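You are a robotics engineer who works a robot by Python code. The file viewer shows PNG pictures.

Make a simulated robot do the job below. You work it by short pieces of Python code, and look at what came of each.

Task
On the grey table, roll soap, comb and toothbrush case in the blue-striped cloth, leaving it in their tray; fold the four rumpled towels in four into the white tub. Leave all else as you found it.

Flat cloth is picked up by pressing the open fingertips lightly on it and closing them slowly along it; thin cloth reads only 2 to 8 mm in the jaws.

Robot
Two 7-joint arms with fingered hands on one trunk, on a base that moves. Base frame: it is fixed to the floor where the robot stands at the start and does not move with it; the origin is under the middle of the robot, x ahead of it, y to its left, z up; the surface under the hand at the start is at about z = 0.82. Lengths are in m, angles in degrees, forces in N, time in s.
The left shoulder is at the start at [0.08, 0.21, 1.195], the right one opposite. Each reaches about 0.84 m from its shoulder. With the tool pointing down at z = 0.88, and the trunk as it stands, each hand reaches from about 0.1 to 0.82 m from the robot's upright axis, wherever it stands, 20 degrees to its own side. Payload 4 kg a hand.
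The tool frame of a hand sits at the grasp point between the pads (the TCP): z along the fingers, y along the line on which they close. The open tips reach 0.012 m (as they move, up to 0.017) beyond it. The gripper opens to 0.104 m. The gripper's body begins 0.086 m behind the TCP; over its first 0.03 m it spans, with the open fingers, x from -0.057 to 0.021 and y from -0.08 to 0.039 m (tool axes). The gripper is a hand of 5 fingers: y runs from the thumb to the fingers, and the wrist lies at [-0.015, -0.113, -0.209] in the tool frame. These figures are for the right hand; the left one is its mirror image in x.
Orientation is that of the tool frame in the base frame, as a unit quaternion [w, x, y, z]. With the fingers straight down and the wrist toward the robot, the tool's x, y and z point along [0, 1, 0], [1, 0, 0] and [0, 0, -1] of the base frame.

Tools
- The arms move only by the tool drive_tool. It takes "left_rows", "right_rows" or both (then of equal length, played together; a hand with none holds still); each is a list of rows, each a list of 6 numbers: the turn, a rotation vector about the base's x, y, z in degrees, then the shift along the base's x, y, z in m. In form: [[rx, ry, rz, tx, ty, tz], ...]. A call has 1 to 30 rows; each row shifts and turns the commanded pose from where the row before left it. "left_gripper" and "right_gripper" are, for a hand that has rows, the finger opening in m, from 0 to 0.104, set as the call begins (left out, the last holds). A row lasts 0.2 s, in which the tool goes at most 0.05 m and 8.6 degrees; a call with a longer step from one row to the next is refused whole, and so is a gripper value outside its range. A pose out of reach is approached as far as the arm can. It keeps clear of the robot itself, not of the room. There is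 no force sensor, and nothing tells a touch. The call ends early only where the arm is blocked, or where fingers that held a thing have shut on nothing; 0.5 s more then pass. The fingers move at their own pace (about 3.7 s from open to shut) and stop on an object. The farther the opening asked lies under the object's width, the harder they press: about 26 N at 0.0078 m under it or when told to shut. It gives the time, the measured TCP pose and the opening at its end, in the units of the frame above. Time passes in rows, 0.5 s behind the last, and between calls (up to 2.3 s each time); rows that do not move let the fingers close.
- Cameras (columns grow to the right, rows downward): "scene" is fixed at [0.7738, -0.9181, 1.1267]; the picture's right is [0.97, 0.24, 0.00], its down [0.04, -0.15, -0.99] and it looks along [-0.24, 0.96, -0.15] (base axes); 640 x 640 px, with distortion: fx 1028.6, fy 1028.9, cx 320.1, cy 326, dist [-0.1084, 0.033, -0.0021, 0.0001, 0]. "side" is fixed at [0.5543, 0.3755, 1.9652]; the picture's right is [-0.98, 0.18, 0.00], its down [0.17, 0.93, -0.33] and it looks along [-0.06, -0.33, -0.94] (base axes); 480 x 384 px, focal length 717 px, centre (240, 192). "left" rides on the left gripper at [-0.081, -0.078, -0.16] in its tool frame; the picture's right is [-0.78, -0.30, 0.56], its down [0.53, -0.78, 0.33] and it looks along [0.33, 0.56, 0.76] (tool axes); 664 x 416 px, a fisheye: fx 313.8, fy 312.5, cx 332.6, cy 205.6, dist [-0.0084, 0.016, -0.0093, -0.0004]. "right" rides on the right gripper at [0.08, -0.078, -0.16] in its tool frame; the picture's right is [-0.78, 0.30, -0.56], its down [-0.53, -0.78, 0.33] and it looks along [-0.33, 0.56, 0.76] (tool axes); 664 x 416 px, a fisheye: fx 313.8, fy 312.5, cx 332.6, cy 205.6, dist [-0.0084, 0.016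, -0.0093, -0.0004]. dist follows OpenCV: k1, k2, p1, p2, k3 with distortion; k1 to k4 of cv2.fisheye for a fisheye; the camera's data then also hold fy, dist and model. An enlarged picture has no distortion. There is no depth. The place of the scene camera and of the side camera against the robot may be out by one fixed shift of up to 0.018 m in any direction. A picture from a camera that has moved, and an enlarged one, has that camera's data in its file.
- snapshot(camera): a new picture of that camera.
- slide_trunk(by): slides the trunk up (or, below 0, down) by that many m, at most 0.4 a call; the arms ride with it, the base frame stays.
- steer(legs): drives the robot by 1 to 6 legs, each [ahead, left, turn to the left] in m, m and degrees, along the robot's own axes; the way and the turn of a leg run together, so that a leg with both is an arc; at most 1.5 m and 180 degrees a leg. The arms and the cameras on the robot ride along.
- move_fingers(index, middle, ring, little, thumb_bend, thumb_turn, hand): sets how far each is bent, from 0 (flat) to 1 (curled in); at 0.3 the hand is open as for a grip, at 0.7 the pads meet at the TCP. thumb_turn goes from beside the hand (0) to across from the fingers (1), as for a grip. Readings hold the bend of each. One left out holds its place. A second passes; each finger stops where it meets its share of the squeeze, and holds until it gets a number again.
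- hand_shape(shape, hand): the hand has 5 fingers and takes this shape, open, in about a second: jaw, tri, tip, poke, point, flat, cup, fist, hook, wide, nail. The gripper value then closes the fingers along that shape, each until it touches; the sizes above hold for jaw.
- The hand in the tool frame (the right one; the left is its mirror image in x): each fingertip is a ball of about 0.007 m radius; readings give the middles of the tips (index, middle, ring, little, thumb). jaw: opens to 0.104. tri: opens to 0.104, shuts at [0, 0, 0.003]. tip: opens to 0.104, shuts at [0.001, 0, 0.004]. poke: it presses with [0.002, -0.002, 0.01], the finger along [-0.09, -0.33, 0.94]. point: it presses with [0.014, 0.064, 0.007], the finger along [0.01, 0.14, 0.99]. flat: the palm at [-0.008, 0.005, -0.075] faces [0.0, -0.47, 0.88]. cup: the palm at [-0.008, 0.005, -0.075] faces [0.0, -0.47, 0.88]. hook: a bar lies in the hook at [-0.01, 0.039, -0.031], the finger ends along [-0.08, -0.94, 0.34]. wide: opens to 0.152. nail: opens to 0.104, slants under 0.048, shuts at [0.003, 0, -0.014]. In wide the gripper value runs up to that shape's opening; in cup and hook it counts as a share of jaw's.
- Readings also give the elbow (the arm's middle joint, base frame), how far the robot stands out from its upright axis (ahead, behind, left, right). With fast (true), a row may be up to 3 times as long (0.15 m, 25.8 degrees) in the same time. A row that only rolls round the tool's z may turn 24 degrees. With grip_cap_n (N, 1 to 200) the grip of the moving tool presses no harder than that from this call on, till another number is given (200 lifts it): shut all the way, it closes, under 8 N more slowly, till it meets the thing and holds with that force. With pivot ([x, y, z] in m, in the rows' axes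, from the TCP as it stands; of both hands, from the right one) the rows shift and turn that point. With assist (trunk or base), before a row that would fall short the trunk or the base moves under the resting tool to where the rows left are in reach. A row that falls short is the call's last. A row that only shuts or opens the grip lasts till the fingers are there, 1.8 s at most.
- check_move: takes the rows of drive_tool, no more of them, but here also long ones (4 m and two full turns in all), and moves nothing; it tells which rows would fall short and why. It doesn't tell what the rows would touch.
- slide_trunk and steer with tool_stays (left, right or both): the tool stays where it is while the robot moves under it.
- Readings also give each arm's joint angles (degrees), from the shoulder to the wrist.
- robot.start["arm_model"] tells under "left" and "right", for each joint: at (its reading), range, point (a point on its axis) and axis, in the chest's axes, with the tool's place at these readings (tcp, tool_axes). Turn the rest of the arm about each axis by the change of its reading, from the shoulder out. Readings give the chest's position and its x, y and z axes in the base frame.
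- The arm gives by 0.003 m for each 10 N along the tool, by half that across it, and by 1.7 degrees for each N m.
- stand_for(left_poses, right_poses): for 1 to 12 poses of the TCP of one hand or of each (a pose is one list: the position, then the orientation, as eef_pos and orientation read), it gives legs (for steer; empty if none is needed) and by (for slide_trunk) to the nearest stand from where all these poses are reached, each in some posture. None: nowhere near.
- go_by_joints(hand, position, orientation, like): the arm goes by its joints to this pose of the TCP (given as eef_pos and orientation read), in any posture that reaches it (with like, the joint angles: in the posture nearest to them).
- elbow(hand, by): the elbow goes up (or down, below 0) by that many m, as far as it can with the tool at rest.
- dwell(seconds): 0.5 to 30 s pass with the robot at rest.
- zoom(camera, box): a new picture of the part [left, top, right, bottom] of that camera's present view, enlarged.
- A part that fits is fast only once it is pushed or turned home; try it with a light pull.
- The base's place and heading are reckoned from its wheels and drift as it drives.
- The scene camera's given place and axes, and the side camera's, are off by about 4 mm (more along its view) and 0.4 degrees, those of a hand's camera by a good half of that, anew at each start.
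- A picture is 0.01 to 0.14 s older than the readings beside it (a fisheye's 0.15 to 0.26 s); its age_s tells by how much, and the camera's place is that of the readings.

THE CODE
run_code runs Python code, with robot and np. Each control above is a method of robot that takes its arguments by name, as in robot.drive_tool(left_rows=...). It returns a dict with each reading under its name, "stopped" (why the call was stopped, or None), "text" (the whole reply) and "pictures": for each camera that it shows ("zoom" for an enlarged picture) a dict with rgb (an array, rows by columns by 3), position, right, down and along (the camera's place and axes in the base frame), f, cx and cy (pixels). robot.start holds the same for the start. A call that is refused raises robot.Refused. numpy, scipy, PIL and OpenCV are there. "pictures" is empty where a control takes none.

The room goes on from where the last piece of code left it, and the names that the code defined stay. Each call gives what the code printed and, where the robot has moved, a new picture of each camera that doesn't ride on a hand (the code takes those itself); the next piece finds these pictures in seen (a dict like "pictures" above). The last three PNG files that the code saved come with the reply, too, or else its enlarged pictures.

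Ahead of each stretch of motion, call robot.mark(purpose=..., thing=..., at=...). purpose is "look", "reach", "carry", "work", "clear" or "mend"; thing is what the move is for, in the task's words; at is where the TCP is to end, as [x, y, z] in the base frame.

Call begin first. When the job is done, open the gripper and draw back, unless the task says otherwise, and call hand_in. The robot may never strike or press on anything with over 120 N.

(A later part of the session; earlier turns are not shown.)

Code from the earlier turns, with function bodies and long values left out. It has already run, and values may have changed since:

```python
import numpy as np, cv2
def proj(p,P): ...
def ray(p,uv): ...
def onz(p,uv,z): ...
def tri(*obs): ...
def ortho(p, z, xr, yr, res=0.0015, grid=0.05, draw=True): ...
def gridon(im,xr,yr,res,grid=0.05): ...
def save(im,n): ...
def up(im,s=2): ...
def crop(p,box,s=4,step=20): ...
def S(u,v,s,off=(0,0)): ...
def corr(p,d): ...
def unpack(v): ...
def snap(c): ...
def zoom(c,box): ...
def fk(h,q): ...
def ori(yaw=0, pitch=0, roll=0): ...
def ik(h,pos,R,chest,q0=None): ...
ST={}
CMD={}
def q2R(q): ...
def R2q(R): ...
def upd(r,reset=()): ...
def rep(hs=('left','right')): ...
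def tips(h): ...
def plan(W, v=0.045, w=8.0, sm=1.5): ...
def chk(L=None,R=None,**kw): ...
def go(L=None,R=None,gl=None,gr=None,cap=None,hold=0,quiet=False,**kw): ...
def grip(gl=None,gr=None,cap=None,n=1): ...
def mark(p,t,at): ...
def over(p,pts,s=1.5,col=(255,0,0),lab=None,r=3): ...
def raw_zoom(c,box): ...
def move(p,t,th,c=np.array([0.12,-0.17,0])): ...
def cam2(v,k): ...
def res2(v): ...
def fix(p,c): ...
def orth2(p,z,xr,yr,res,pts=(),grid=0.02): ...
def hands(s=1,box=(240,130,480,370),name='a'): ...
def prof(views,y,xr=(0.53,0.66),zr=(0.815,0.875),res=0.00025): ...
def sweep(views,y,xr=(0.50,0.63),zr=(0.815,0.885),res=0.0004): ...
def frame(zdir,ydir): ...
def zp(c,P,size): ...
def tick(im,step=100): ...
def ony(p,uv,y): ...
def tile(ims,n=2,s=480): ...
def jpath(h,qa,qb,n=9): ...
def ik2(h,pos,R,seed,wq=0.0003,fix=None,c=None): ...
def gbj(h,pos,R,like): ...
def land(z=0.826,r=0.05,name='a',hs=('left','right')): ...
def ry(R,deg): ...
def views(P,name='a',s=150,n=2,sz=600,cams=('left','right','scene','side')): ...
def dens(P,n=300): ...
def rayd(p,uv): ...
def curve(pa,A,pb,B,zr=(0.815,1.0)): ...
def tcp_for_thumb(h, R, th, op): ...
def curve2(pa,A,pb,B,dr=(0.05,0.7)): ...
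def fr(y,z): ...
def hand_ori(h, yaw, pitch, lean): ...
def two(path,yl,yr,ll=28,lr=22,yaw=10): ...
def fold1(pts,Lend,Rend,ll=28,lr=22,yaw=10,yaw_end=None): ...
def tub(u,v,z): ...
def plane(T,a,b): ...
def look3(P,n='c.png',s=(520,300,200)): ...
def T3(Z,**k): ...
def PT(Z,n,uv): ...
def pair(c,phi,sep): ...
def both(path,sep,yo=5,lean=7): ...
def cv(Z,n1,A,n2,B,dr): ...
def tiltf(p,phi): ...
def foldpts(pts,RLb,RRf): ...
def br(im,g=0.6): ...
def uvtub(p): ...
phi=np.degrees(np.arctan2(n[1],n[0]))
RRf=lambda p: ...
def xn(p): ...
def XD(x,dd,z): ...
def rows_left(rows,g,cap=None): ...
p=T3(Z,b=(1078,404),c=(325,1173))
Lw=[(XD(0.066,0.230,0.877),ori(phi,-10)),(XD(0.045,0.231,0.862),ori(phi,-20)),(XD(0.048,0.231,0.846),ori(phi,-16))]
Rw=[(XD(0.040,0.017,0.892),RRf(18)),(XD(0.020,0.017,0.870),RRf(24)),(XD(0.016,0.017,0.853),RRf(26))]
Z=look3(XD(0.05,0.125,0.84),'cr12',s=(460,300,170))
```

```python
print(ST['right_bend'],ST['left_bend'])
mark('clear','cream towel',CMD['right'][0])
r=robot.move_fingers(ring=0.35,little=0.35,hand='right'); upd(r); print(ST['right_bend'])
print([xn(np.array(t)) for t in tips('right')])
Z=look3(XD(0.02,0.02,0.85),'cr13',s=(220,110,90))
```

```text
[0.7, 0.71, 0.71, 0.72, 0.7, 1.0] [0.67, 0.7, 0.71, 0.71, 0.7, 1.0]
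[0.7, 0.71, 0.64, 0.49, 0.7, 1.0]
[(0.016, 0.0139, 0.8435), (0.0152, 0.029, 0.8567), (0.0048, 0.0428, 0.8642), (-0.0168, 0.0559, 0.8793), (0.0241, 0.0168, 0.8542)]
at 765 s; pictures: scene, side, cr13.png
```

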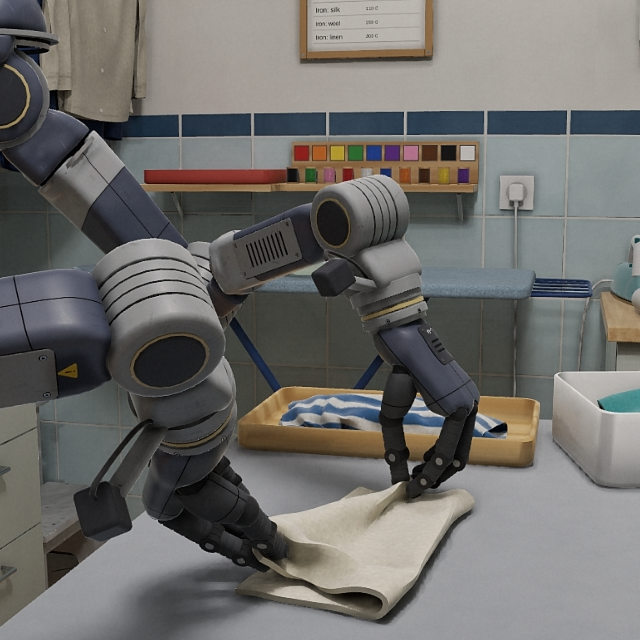

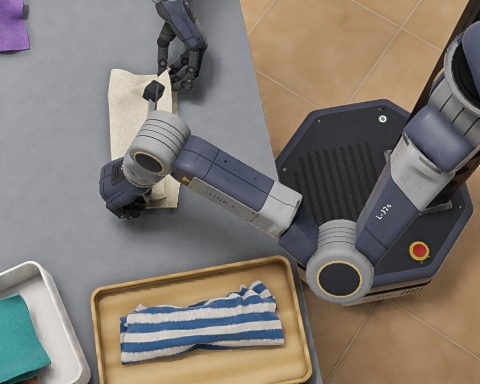

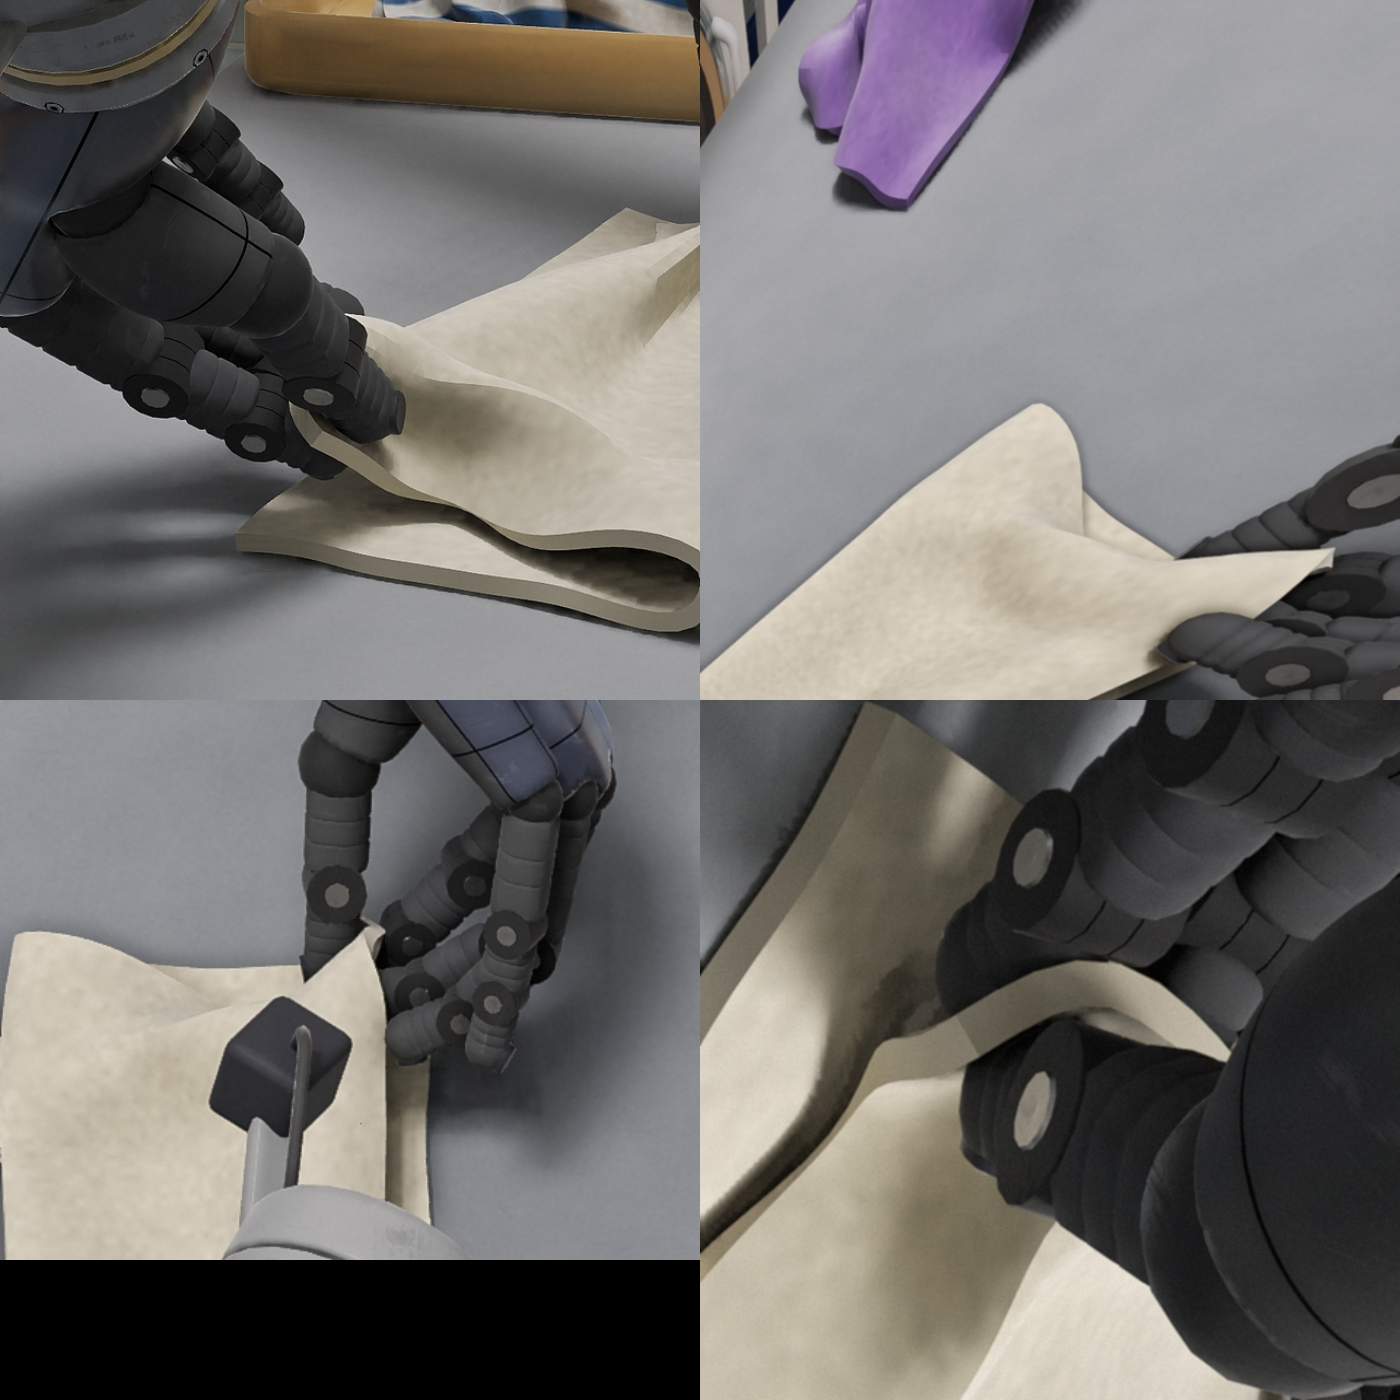

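```python
Rr=CMD['right'][1]
mark('clear','cream towel',XD(0.008,-0.05,0.862))
grip(gr=0.026,n=2)
go(R=[(XD(0.014,-0.005,0.853),Rr),(XD(0.010,-0.045,0.858),Rr)],v=0.012)
Z=look3(XD(0.05,0.1,0.84),'cr14',s=(460,300,170))
```

```text
right [ 0.5743 -0.2454  0.8532] err mm [-0.1  0.3  0.2] deg [ 0.   0.2 -0.1] open 0.0272 q [54, 48, -83, 92, 86, -76, -142] elb [0.315, -0.568, 0.994]
right [ 0.5576 -0.3054  0.8581] err mm [-0.1  0.4  0.1] deg [ 0.1  0.3 -0. ] open 0.0272 q [65, 49, -85, 95, 89, -82, -148] elb [0.275, -0.59, 0.996]
at 768 s; pictures: scene, side, cr14.png
```

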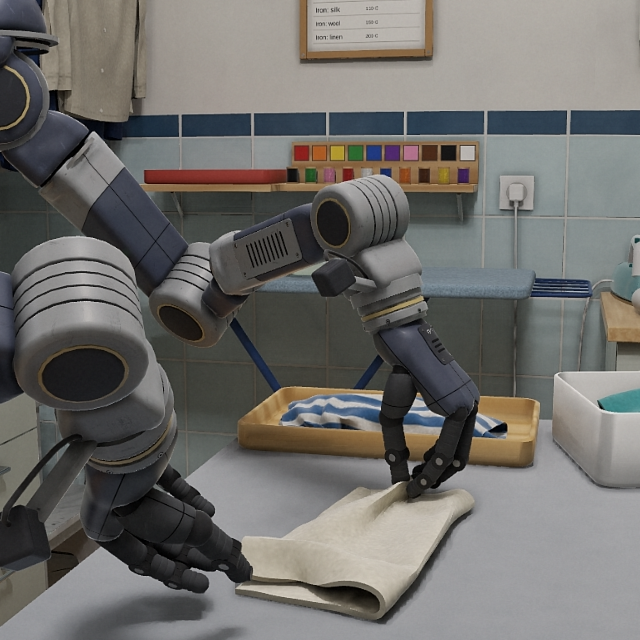

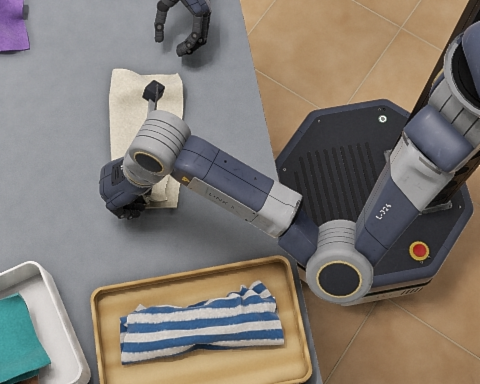

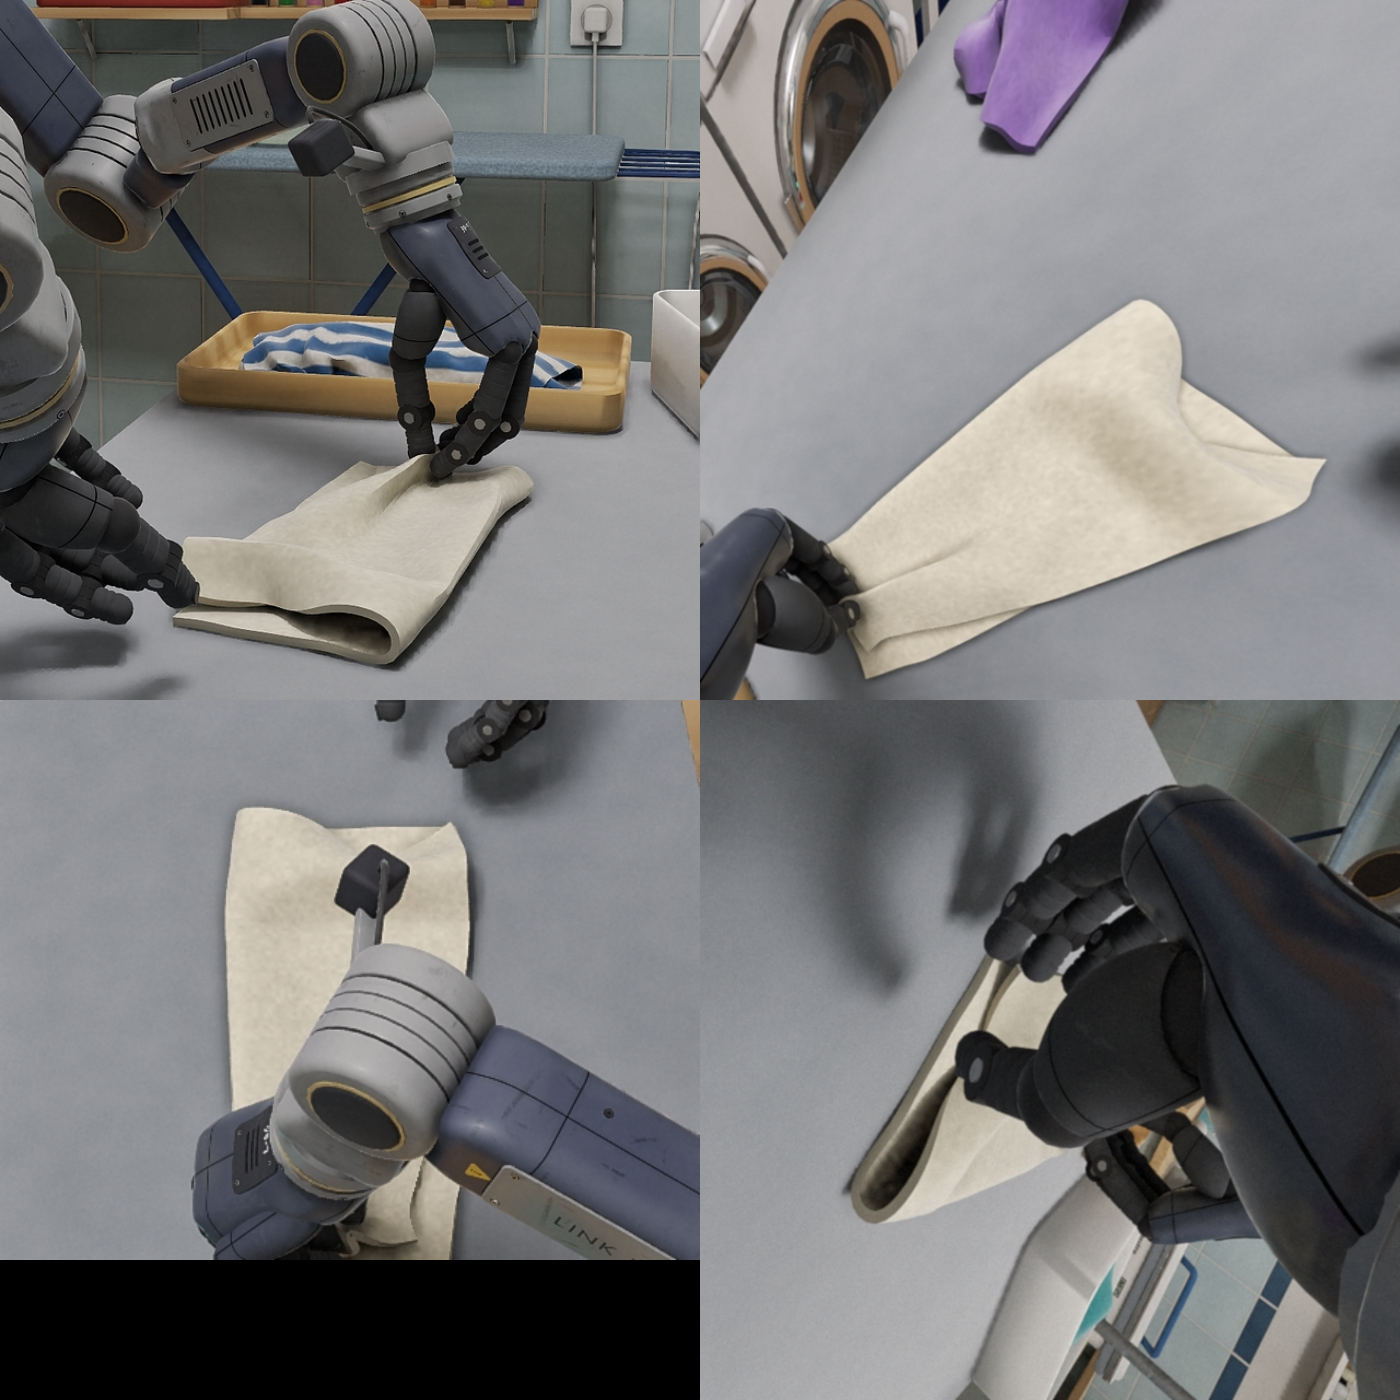

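```python
mark('clear','cream towel',XD(0.04,0.21,0.89))
go(L=[(XD(0.036,0.232,0.846),ori(phi,-8))],gl=0.032,v=0.003,w=2,hold=1)
Lw=[(XD(0.036,0.232,0.866),ori(phi,-6)),(XD(0.048,0.19,0.90),ori(phi-30,0))]
Rw=[(XD(0.005,-0.07,0.885),Rr),(np.array([0.55,-0.37,0.93]),hand_ori('right',120,0,-25))]
chk(L=Lw,R=Rw,v=0.02,w=7)
Z=look3(XD(0.05,0.2,0.84),'cr15',s=(260,160,120))
```

```text
left [ 0.6307 -0.0389  0.8472] err mm [-0.7 -1.4  1.2] deg [ 0.   0.4 -0.3] open 0.0333 q [37, 40, -66, 95, 26, -83, 25] elb [0.336, 0.169, 0.958]
10 rows: every row is in reach
left fingertips at the last pose, as now bent (base frame): [[0.649, -0.102, 0.897], [0.66, -0.089, 0.897], [0.671, -0.076, 0.9], [0.682, -0.065, 0.913], [0.617, -0.067, 0.898]]
right fingertips at the last pose, as now bent (base frame): [[0.536, -0.354, 0.924], [0.55, -0.346, 0.931], [0.561, -0.338, 0.942], [0.567, -0.333, 0.959], [0.561, -0.387, 0.927]]
at 770 s; pictures: scene, side, cr15.png
```

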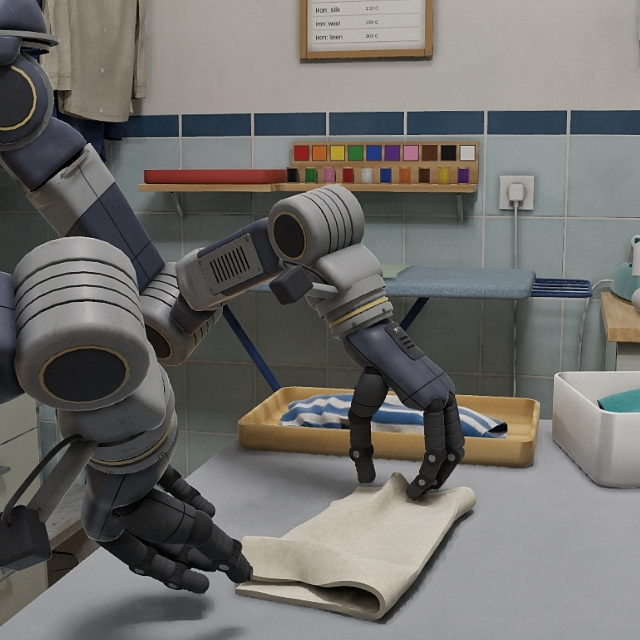

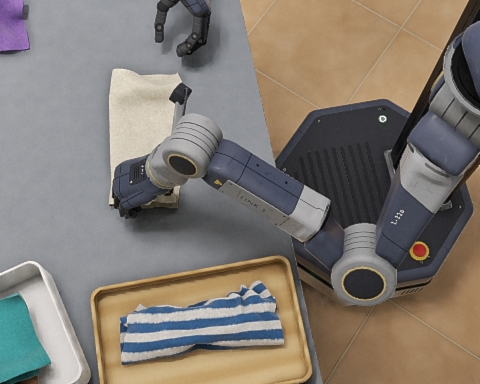

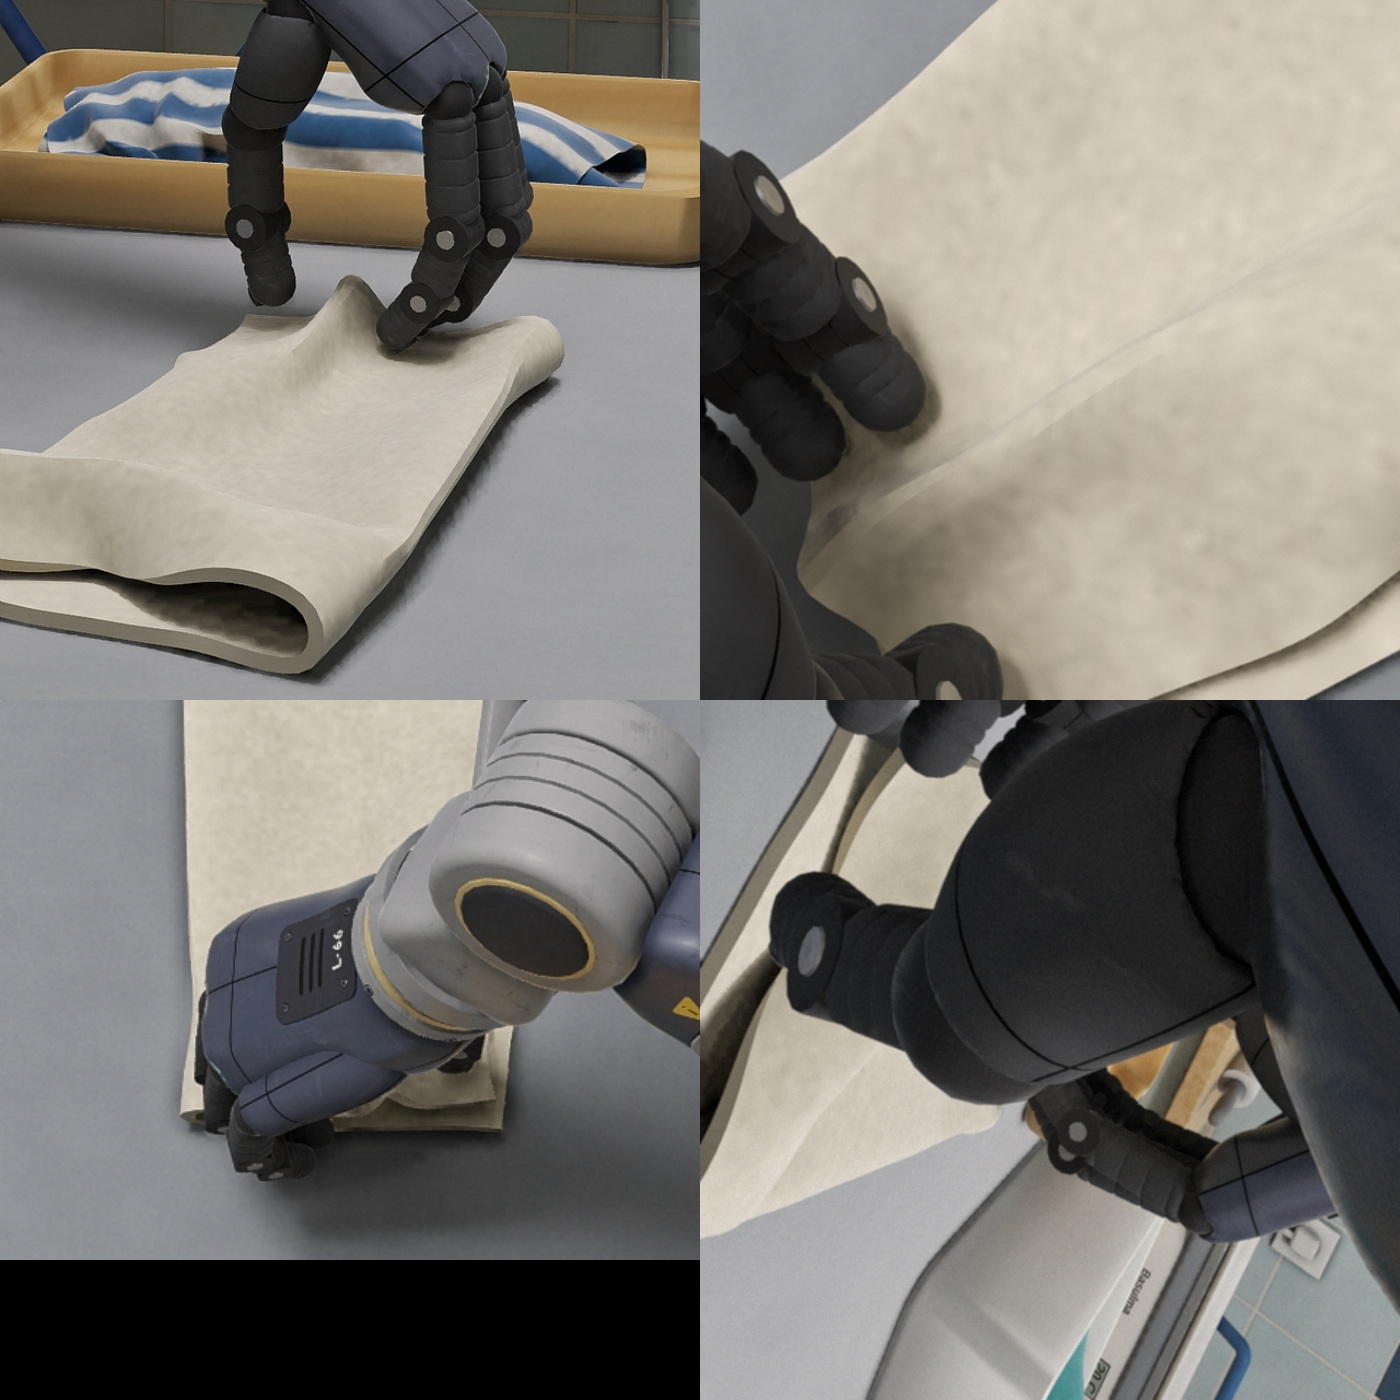

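```python
R2=ori(phi-90,1.5)
Lw=[(XD(0.036,0.232,0.868),ori(phi,-6)),(XD(0.048,0.19,0.90),ori(phi-35,0)),(XD(0.052,0.126,0.885),R2)]
Rw=[(XD(0.005,-0.07,0.885),Rr),(np.array([0.55,-0.37,0.93]),hand_ori('right',115,0,-22)),(np.array([0.56,-0.43,0.96]),hand_ori('right',45,5,0))]
chk(L=Lw,R=Rw,v=0.025,w=7.5)
```

```text
20 rows: every row is in reach
left fingertips at the last pose, as now bent (base frame): [[0.619, -0.167, 0.883], [0.635, -0.17, 0.883], [0.652, -0.173, 0.886], [0.667, -0.178, 0.899], [0.633, -0.122, 0.883]]
right fingertips at the last pose, as now bent (base frame): [[0.57, -0.411, 0.958], [0.582, -0.423, 0.958], [0.594, -0.435, 0.962], [0.605, -0.444, 0.974], [0.545, -0.444, 0.955]]
at 770 s; pictures: scene, side
```

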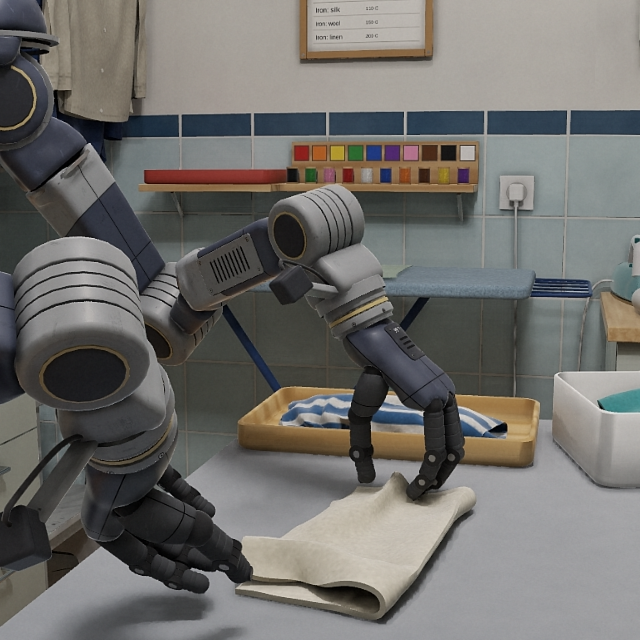

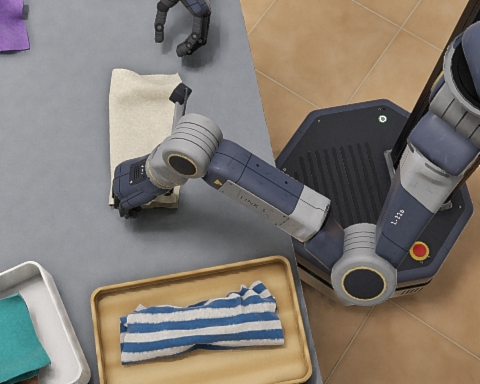

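```python
mark('reach','cream towel',Lw[-1][0])
go(L=Lw[:1],R=Rw[:1],v=0.012,quiet=True)
go(L=Lw[1:],R=Rw[1:],v=0.025,w=7.5,gl=0.060)
Z=look3(XD(0.06,0.125,0.835),'cr16',s=(460,300,170))
```

```text
left [ 0.6285 -0.1466  0.8867] err mm [-0.3 -2.   1.7] deg [ 0.3  0.3 -0.2] open 0.0577 q [20, 58, -60, 66, 83, -84, -65] elb [0.428, 0.143, 1.027]
right [ 0.5599 -0.4296  0.9598] err mm [-0.1  0.4 -0.2] deg [ 0.1 -0.1  0.1] open 0.0272 q [81, 60, -74, 108, 82, -74, -26] elb [0.219, -0.633, 1.037]
at 776 s; pictures: scene, side, cr16.png
```

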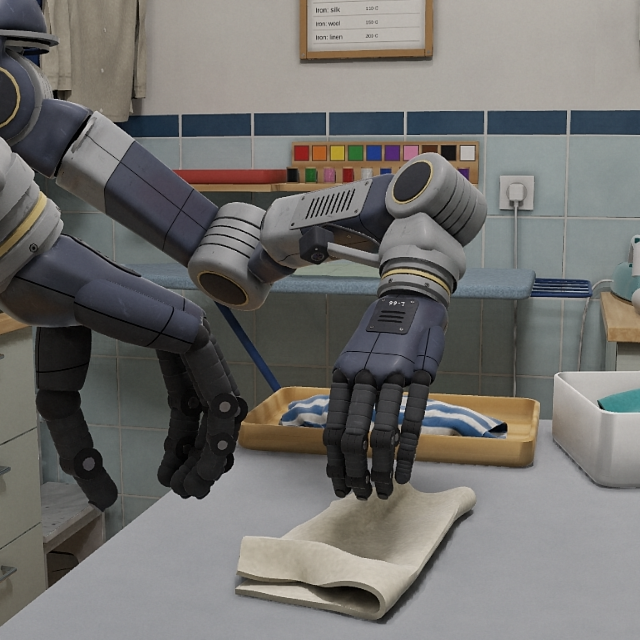

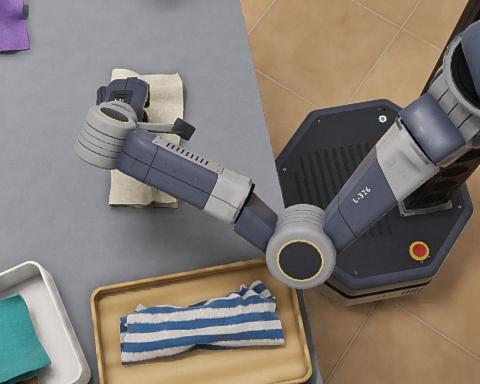

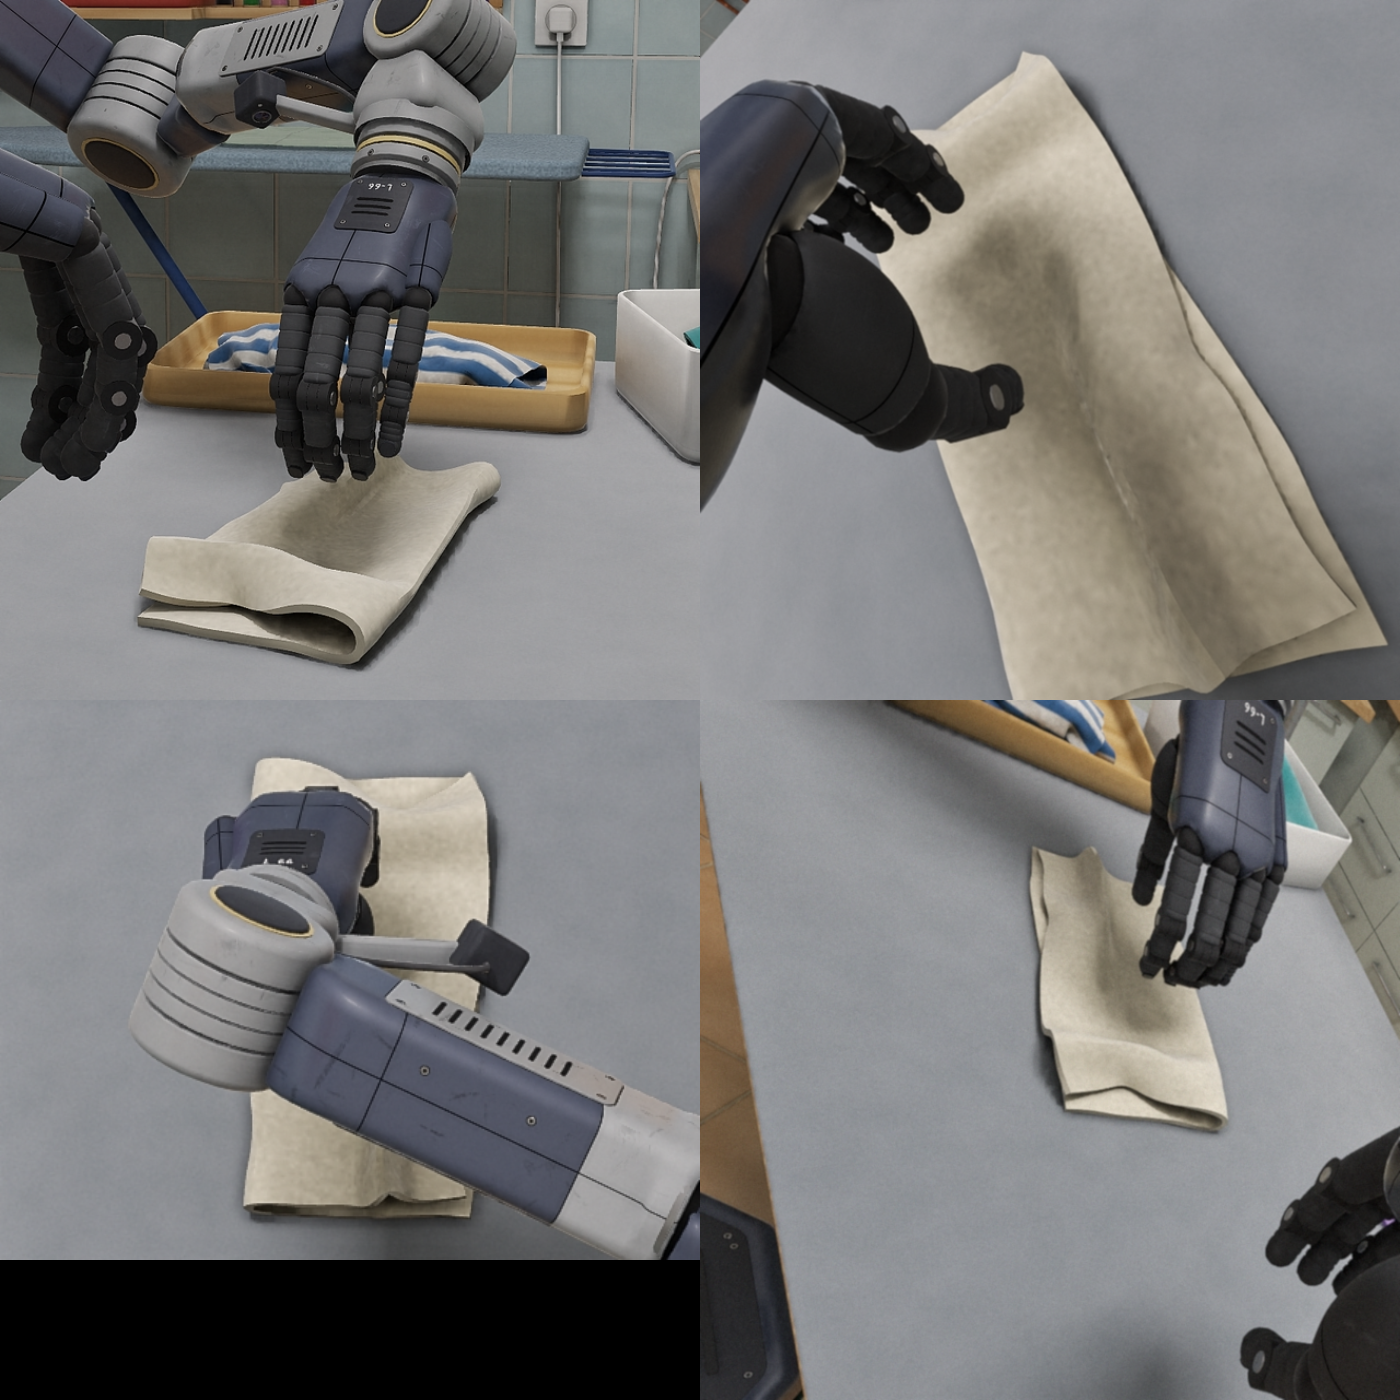

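```python
P=XD(0.052,0.127,0.836)
mark('work','cream towel',P)
go(L=[(P+np.array([0,0,0.012]),R2),(P,R2)],v=0.015,hold=1)
print([xn(np.array(t)) for t in tips('left')])
grip(gl=0.030,cap=20,n=2)
print([xn(np.array(t)) for t in tips('left')])
Z=look3(XD(0.01,0.125,0.84),'cr17',s=(300,160,150))
```

```text
left [ 0.6284 -0.1454  0.8387] err mm [-0.5 -1.8  2.7] deg [ 0.3  0.3 -0.1] open 0.058 q [20, 54, -62, 62, 82, -80, -70] elb [0.417, 0.139, 1.012]
[(0.0459, 0.0878, 0.8358), (0.0628, 0.0888, 0.8359), (0.0797, 0.0885, 0.8385), (0.0946, 0.0853, 0.851), (0.052, 0.163, 0.8348)]
left [ 0.6288 -0.146   0.8382] err mm [-0.1 -2.4  2.2] deg [ 0.1  0.3 -0.1] open 0.023 q [20, 54, -62, 62, 82, -80, -70] elb [0.417, 0.139, 1.012]
[(0.0474, 0.1097, 0.8358), (0.0632, 0.1071, 0.8358), (0.0807, 0.1074, 0.8372), (0.0953, 0.1071, 0.8503), (0.0514, 0.1318, 0.839)]
at 778 s; pictures: scene, side, cr17.png
```

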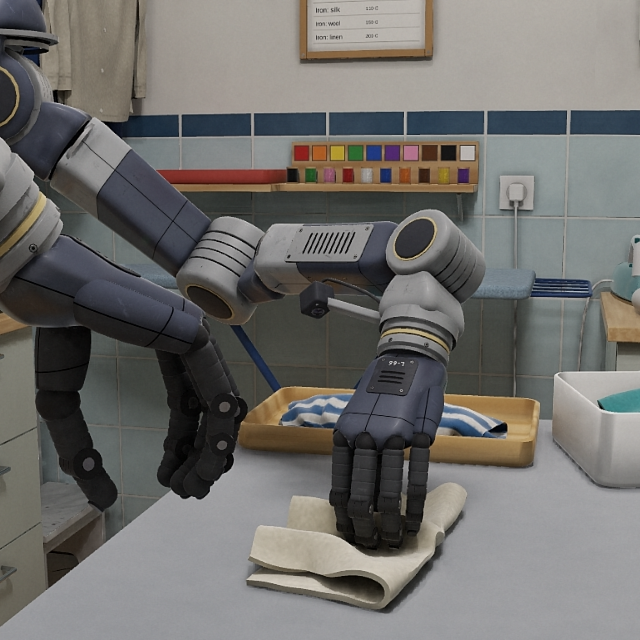

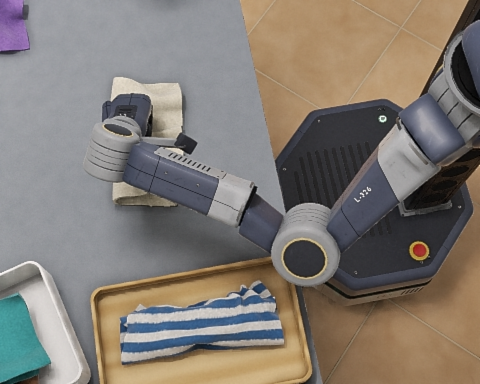

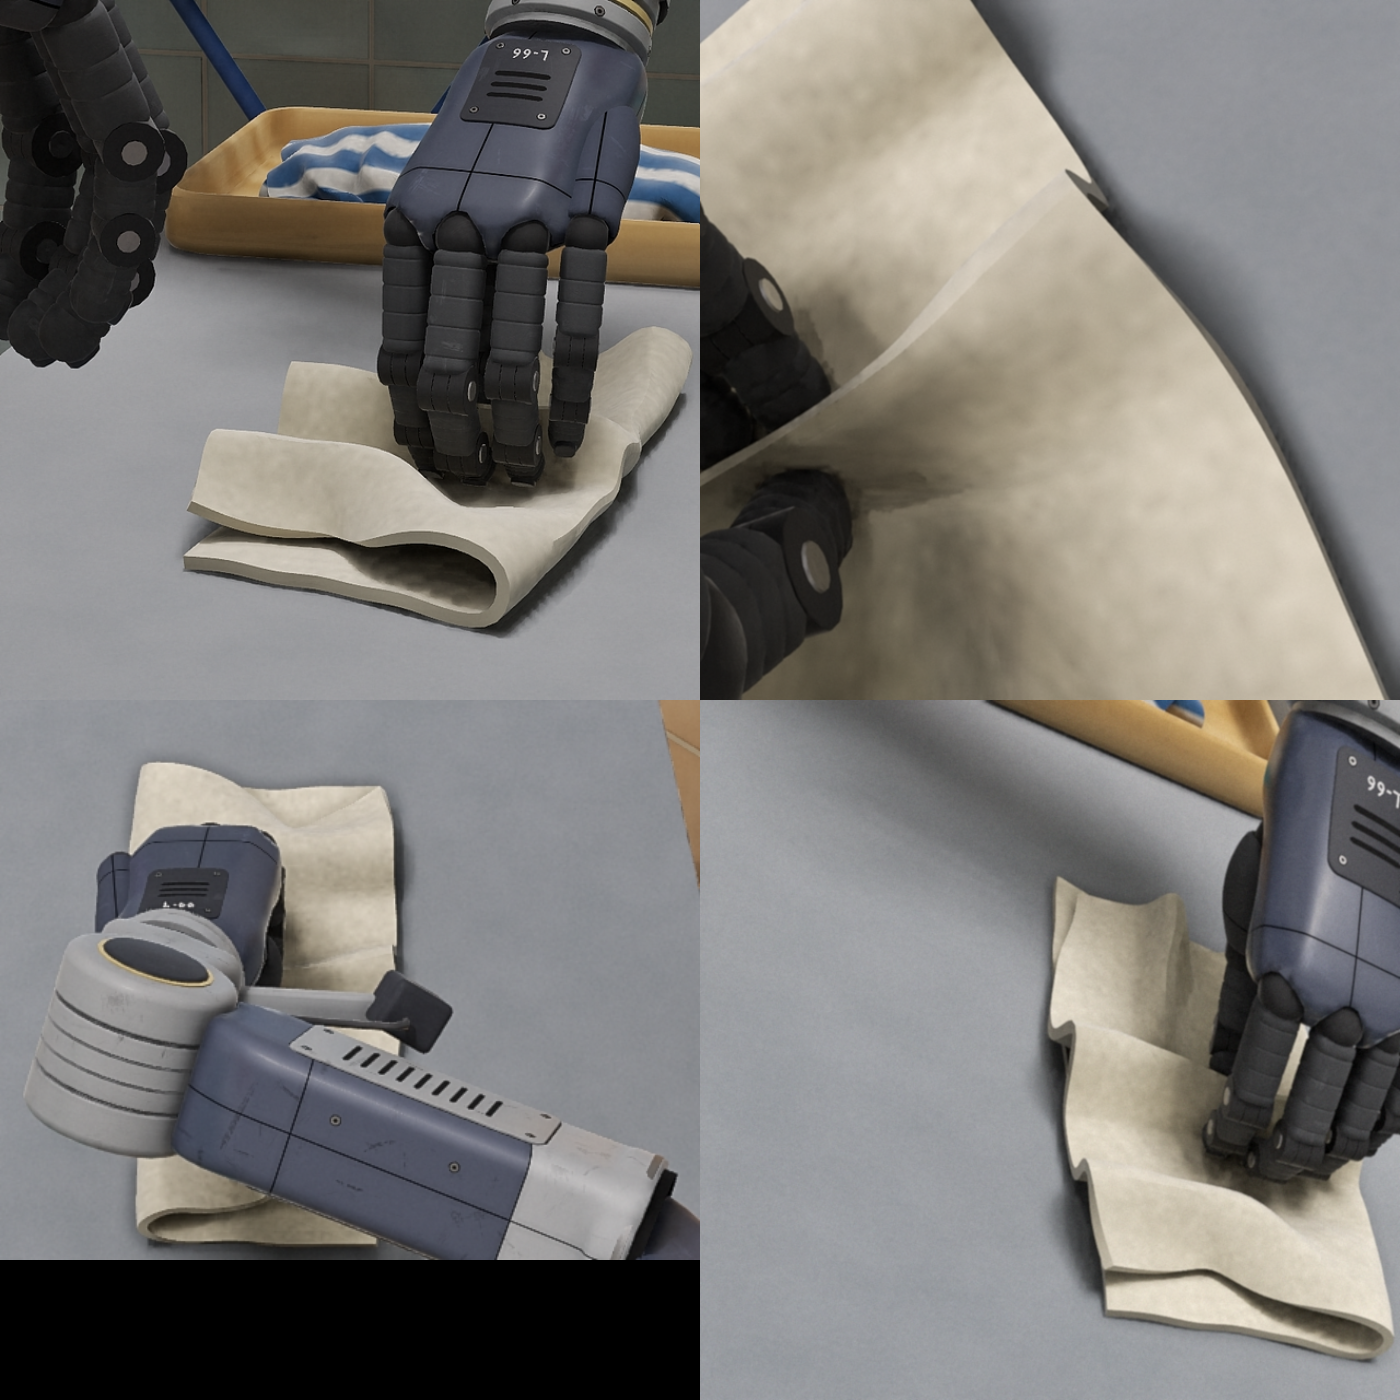

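```python
print('R end',xn(onz(*PT(Z,'a',(184,558)),0.8245)), xn(onz(*PT(Z,'d',(1106,1308)),0.8245)))
print('L end',xn(onz(*PT(Z,'c',(377,1243)),0.8245)), xn(onz(*PT(Z,'c',(150,1243)),0.8245)))
p=T3(Z,a=(290,362),b=(1067,170),d=(1072,1022)); print('apex',xn(p))
za=zp('right',p,50); zb=zp('left',p,90)
save(tile([br(za['rgb']),zb['rgb']],2,700),'cr18.png')
```

```text
R end (-0.0015, 0.0189, 0.8245) (-0.0039, 0.0192, 0.8245)
L end (-0.0035, 0.2464, 0.8245) (0.098, 0.2456, 0.8245)
[ 0.5645 -0.1409  0.859 ] [0.0015 0.0025 0.0032]
apex (-0.012, 0.1185, 0.859)
at 779 s; pictures: cr18.png
```

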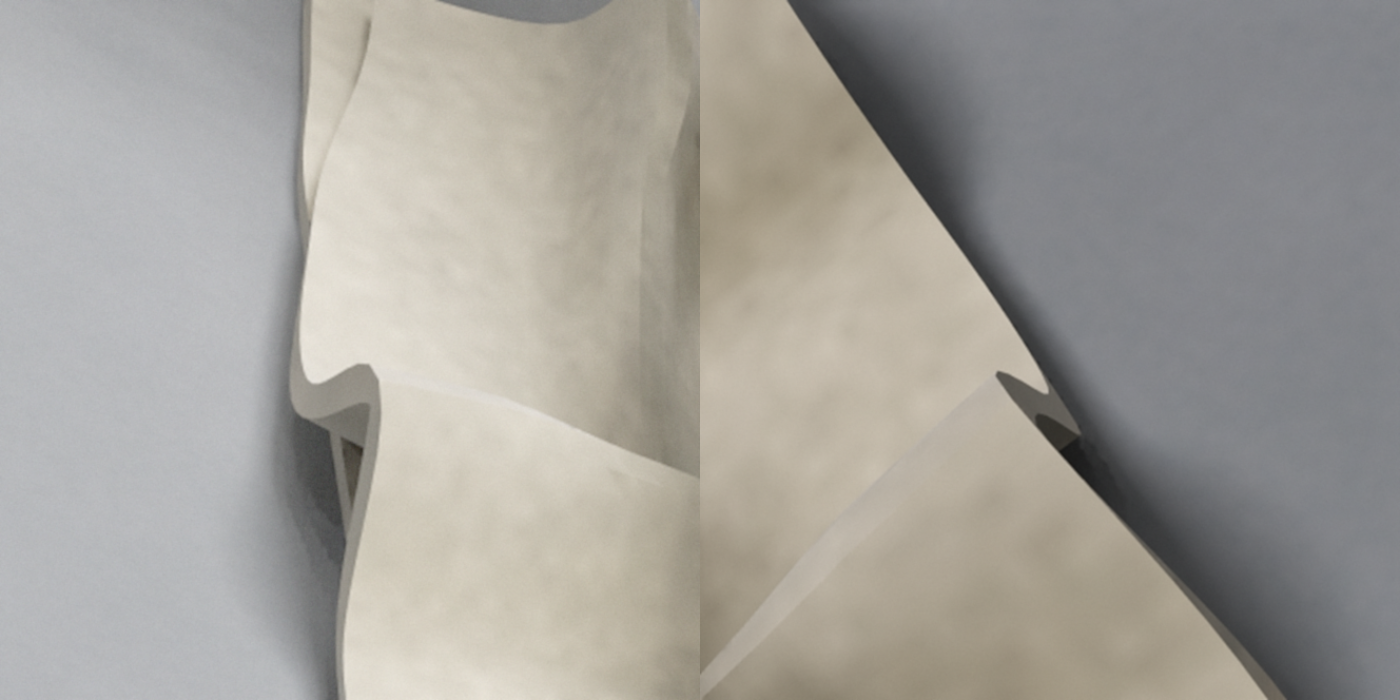

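```python
P2=XD(0.052,0.145,0.8358)
mark('mend','cream towel',P2)
go(L=[(XD(0.052,0.132,0.847),R2),(XD(0.052,0.145,0.848),R2)],gl=0.058,v=0.005,quiet=True)
go(L=[(P2,R2)],v=0.008,hold=0)
print([xn(np.array(t)) for t in tips('left')])
grip(gl=0.032,cap=20,n=2)
print([xn(np.array(t)) for t in tips('left')])
Z=look3(XD(0.01,0.135,0.84),'cr19',s=(300,160,170))
```

```text
left [ 0.6317 -0.1278  0.8386] err mm [-0.4 -1.9  2.8] deg [ 0.3  0.3 -0.1] open 0.0574 q [21, 54, -61, 62, 82, -82, -72] elb [0.413, 0.146, 1.011]
[(0.046, 0.1077, 0.8358), (0.0623, 0.1069, 0.8356), (0.0799, 0.106, 0.8392), (0.0944, 0.1059, 0.8513), (0.0514, 0.1795, 0.8348)]
left [ 0.6317 -0.1286  0.8386] err mm [-0.4 -2.7  2.8] deg [ 0.1  0.3 -0.1] open 0.0235 q [21, 54, -61, 62, 82, -81, -72] elb [0.413, 0.145, 1.011]
[(0.0462, 0.1266, 0.836), (0.0632, 0.1226, 0.8364), (0.0798, 0.1249, 0.8384), (0.094, 0.1249, 0.8505), (0.0517, 0.1522, 0.8385)]
at 783 s; pictures: scene, side, cr19.png
```

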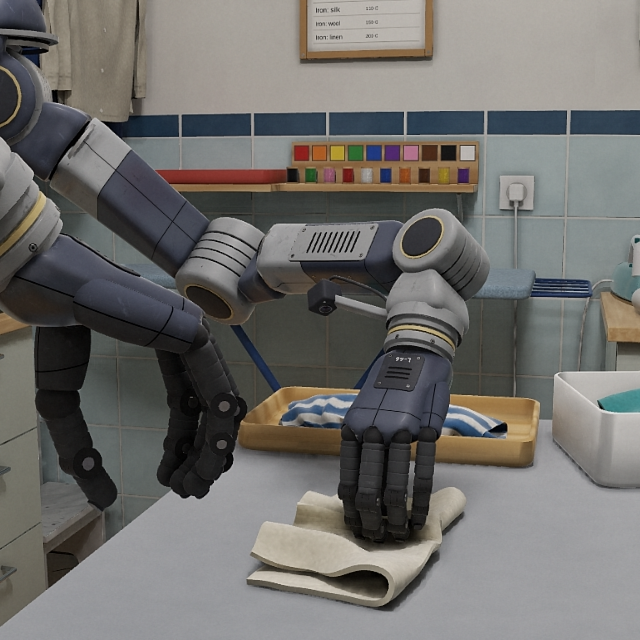

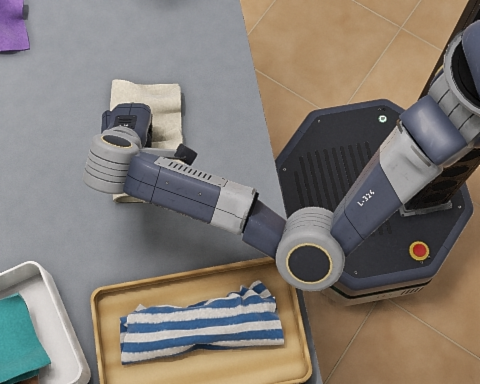

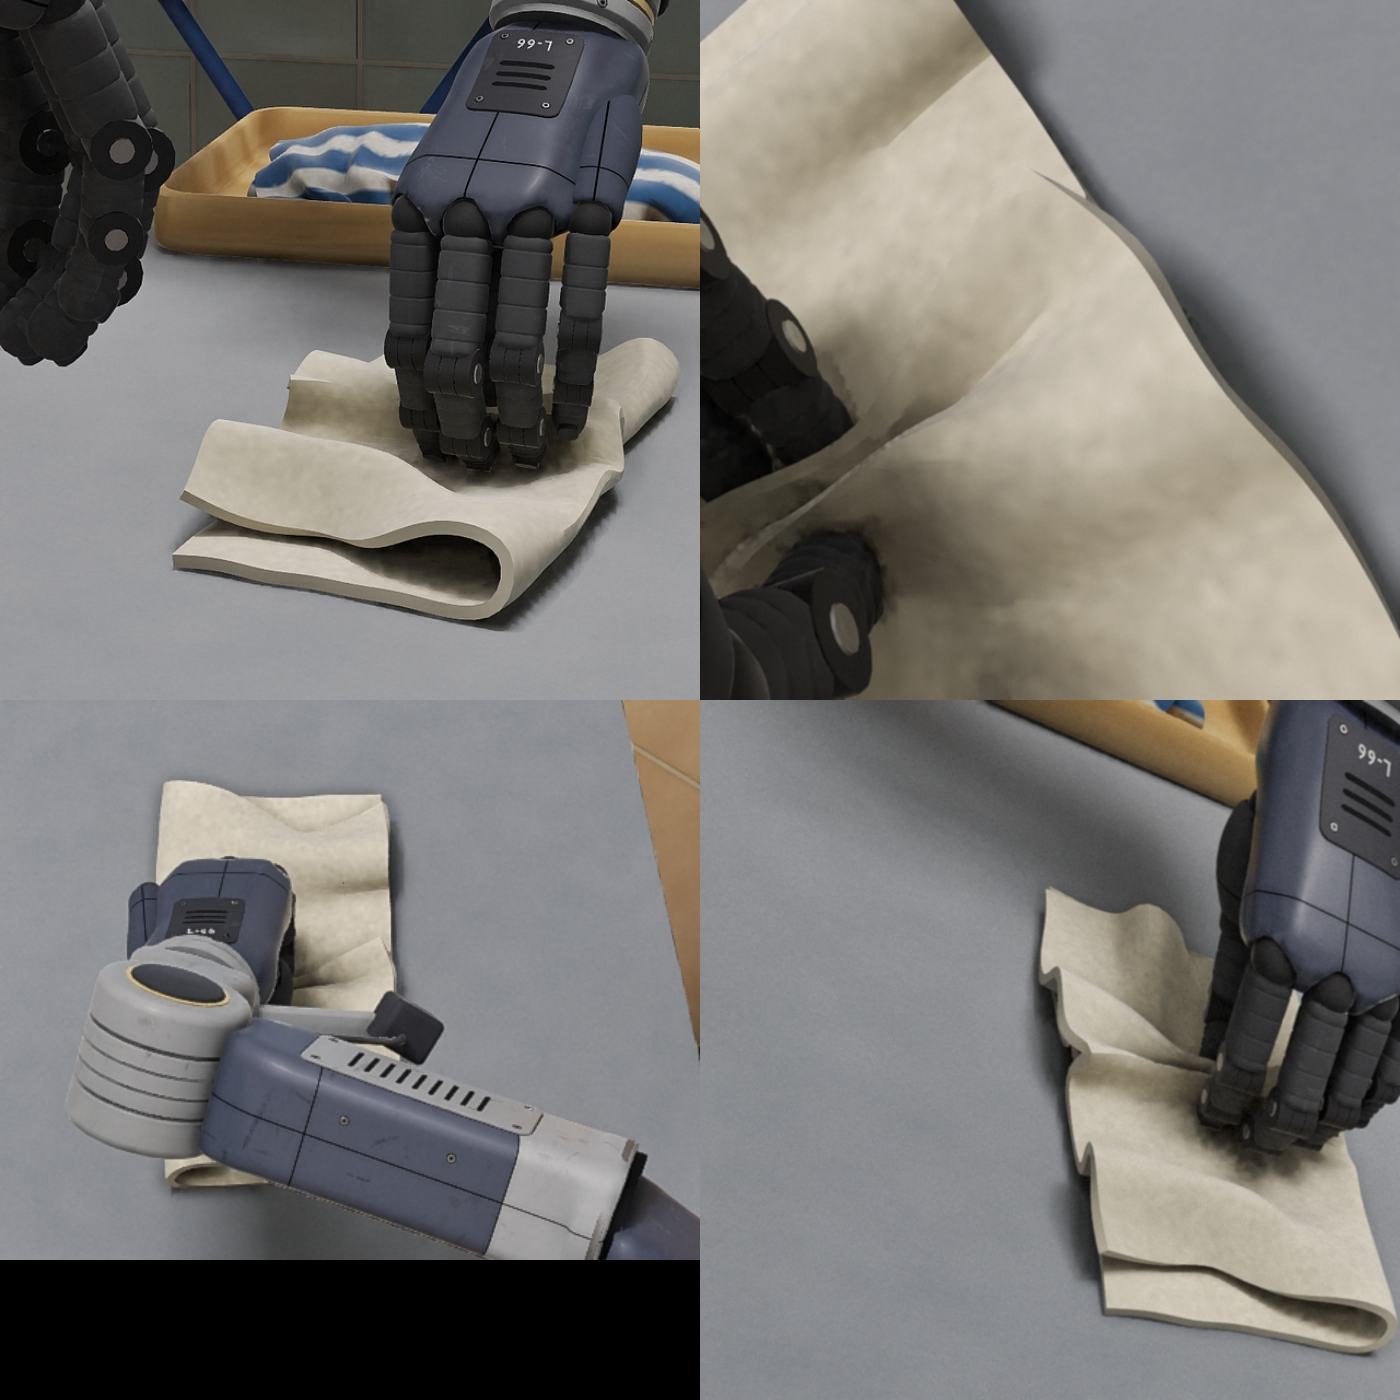

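```python
print('R end',xn(onz(*PT(Z,'a',(173,556)),0.8245)), xn(onz(*PT(Z,'d',(1106,1308)),0.8245)))
print('L end',xn(onz(*PT(Z,'c',(180,1185)),0.8245)), xn(onz(*PT(Z,'d',(1047,888)),0.829)))
mark('work','cream towel',P2)
grip(gl=0.0,cap=20,n=1)
T=[xn(np.array(t)) for t in tips('left')]; print(T)
Z=look3(XD(0.03,0.135,0.84),'cr20',s=(300,140,170))
```

```text
R end (-0.002, 0.0204, 0.8245) (-0.004, 0.0196, 0.8245)
L end (0.0967, 0.2399, 0.8245) (-0.0117, 0.2361, 0.829)
left [ 0.6315 -0.1283  0.8385] err mm [-0.6 -2.4  2.7] deg [ 0.1  0.3 -0.1] open 0.0143 q [21, 54, -61, 62, 82, -82, -72] elb [0.413, 0.146, 1.011]
[(0.0473, 0.1299, 0.8358), (0.0628, 0.1287, 0.8359), (0.0792, 0.13, 0.8381), (0.093, 0.1299, 0.8511), (0.0508, 0.1504, 0.8374)]
at 784 s; pictures: scene, side, cr20.png
```

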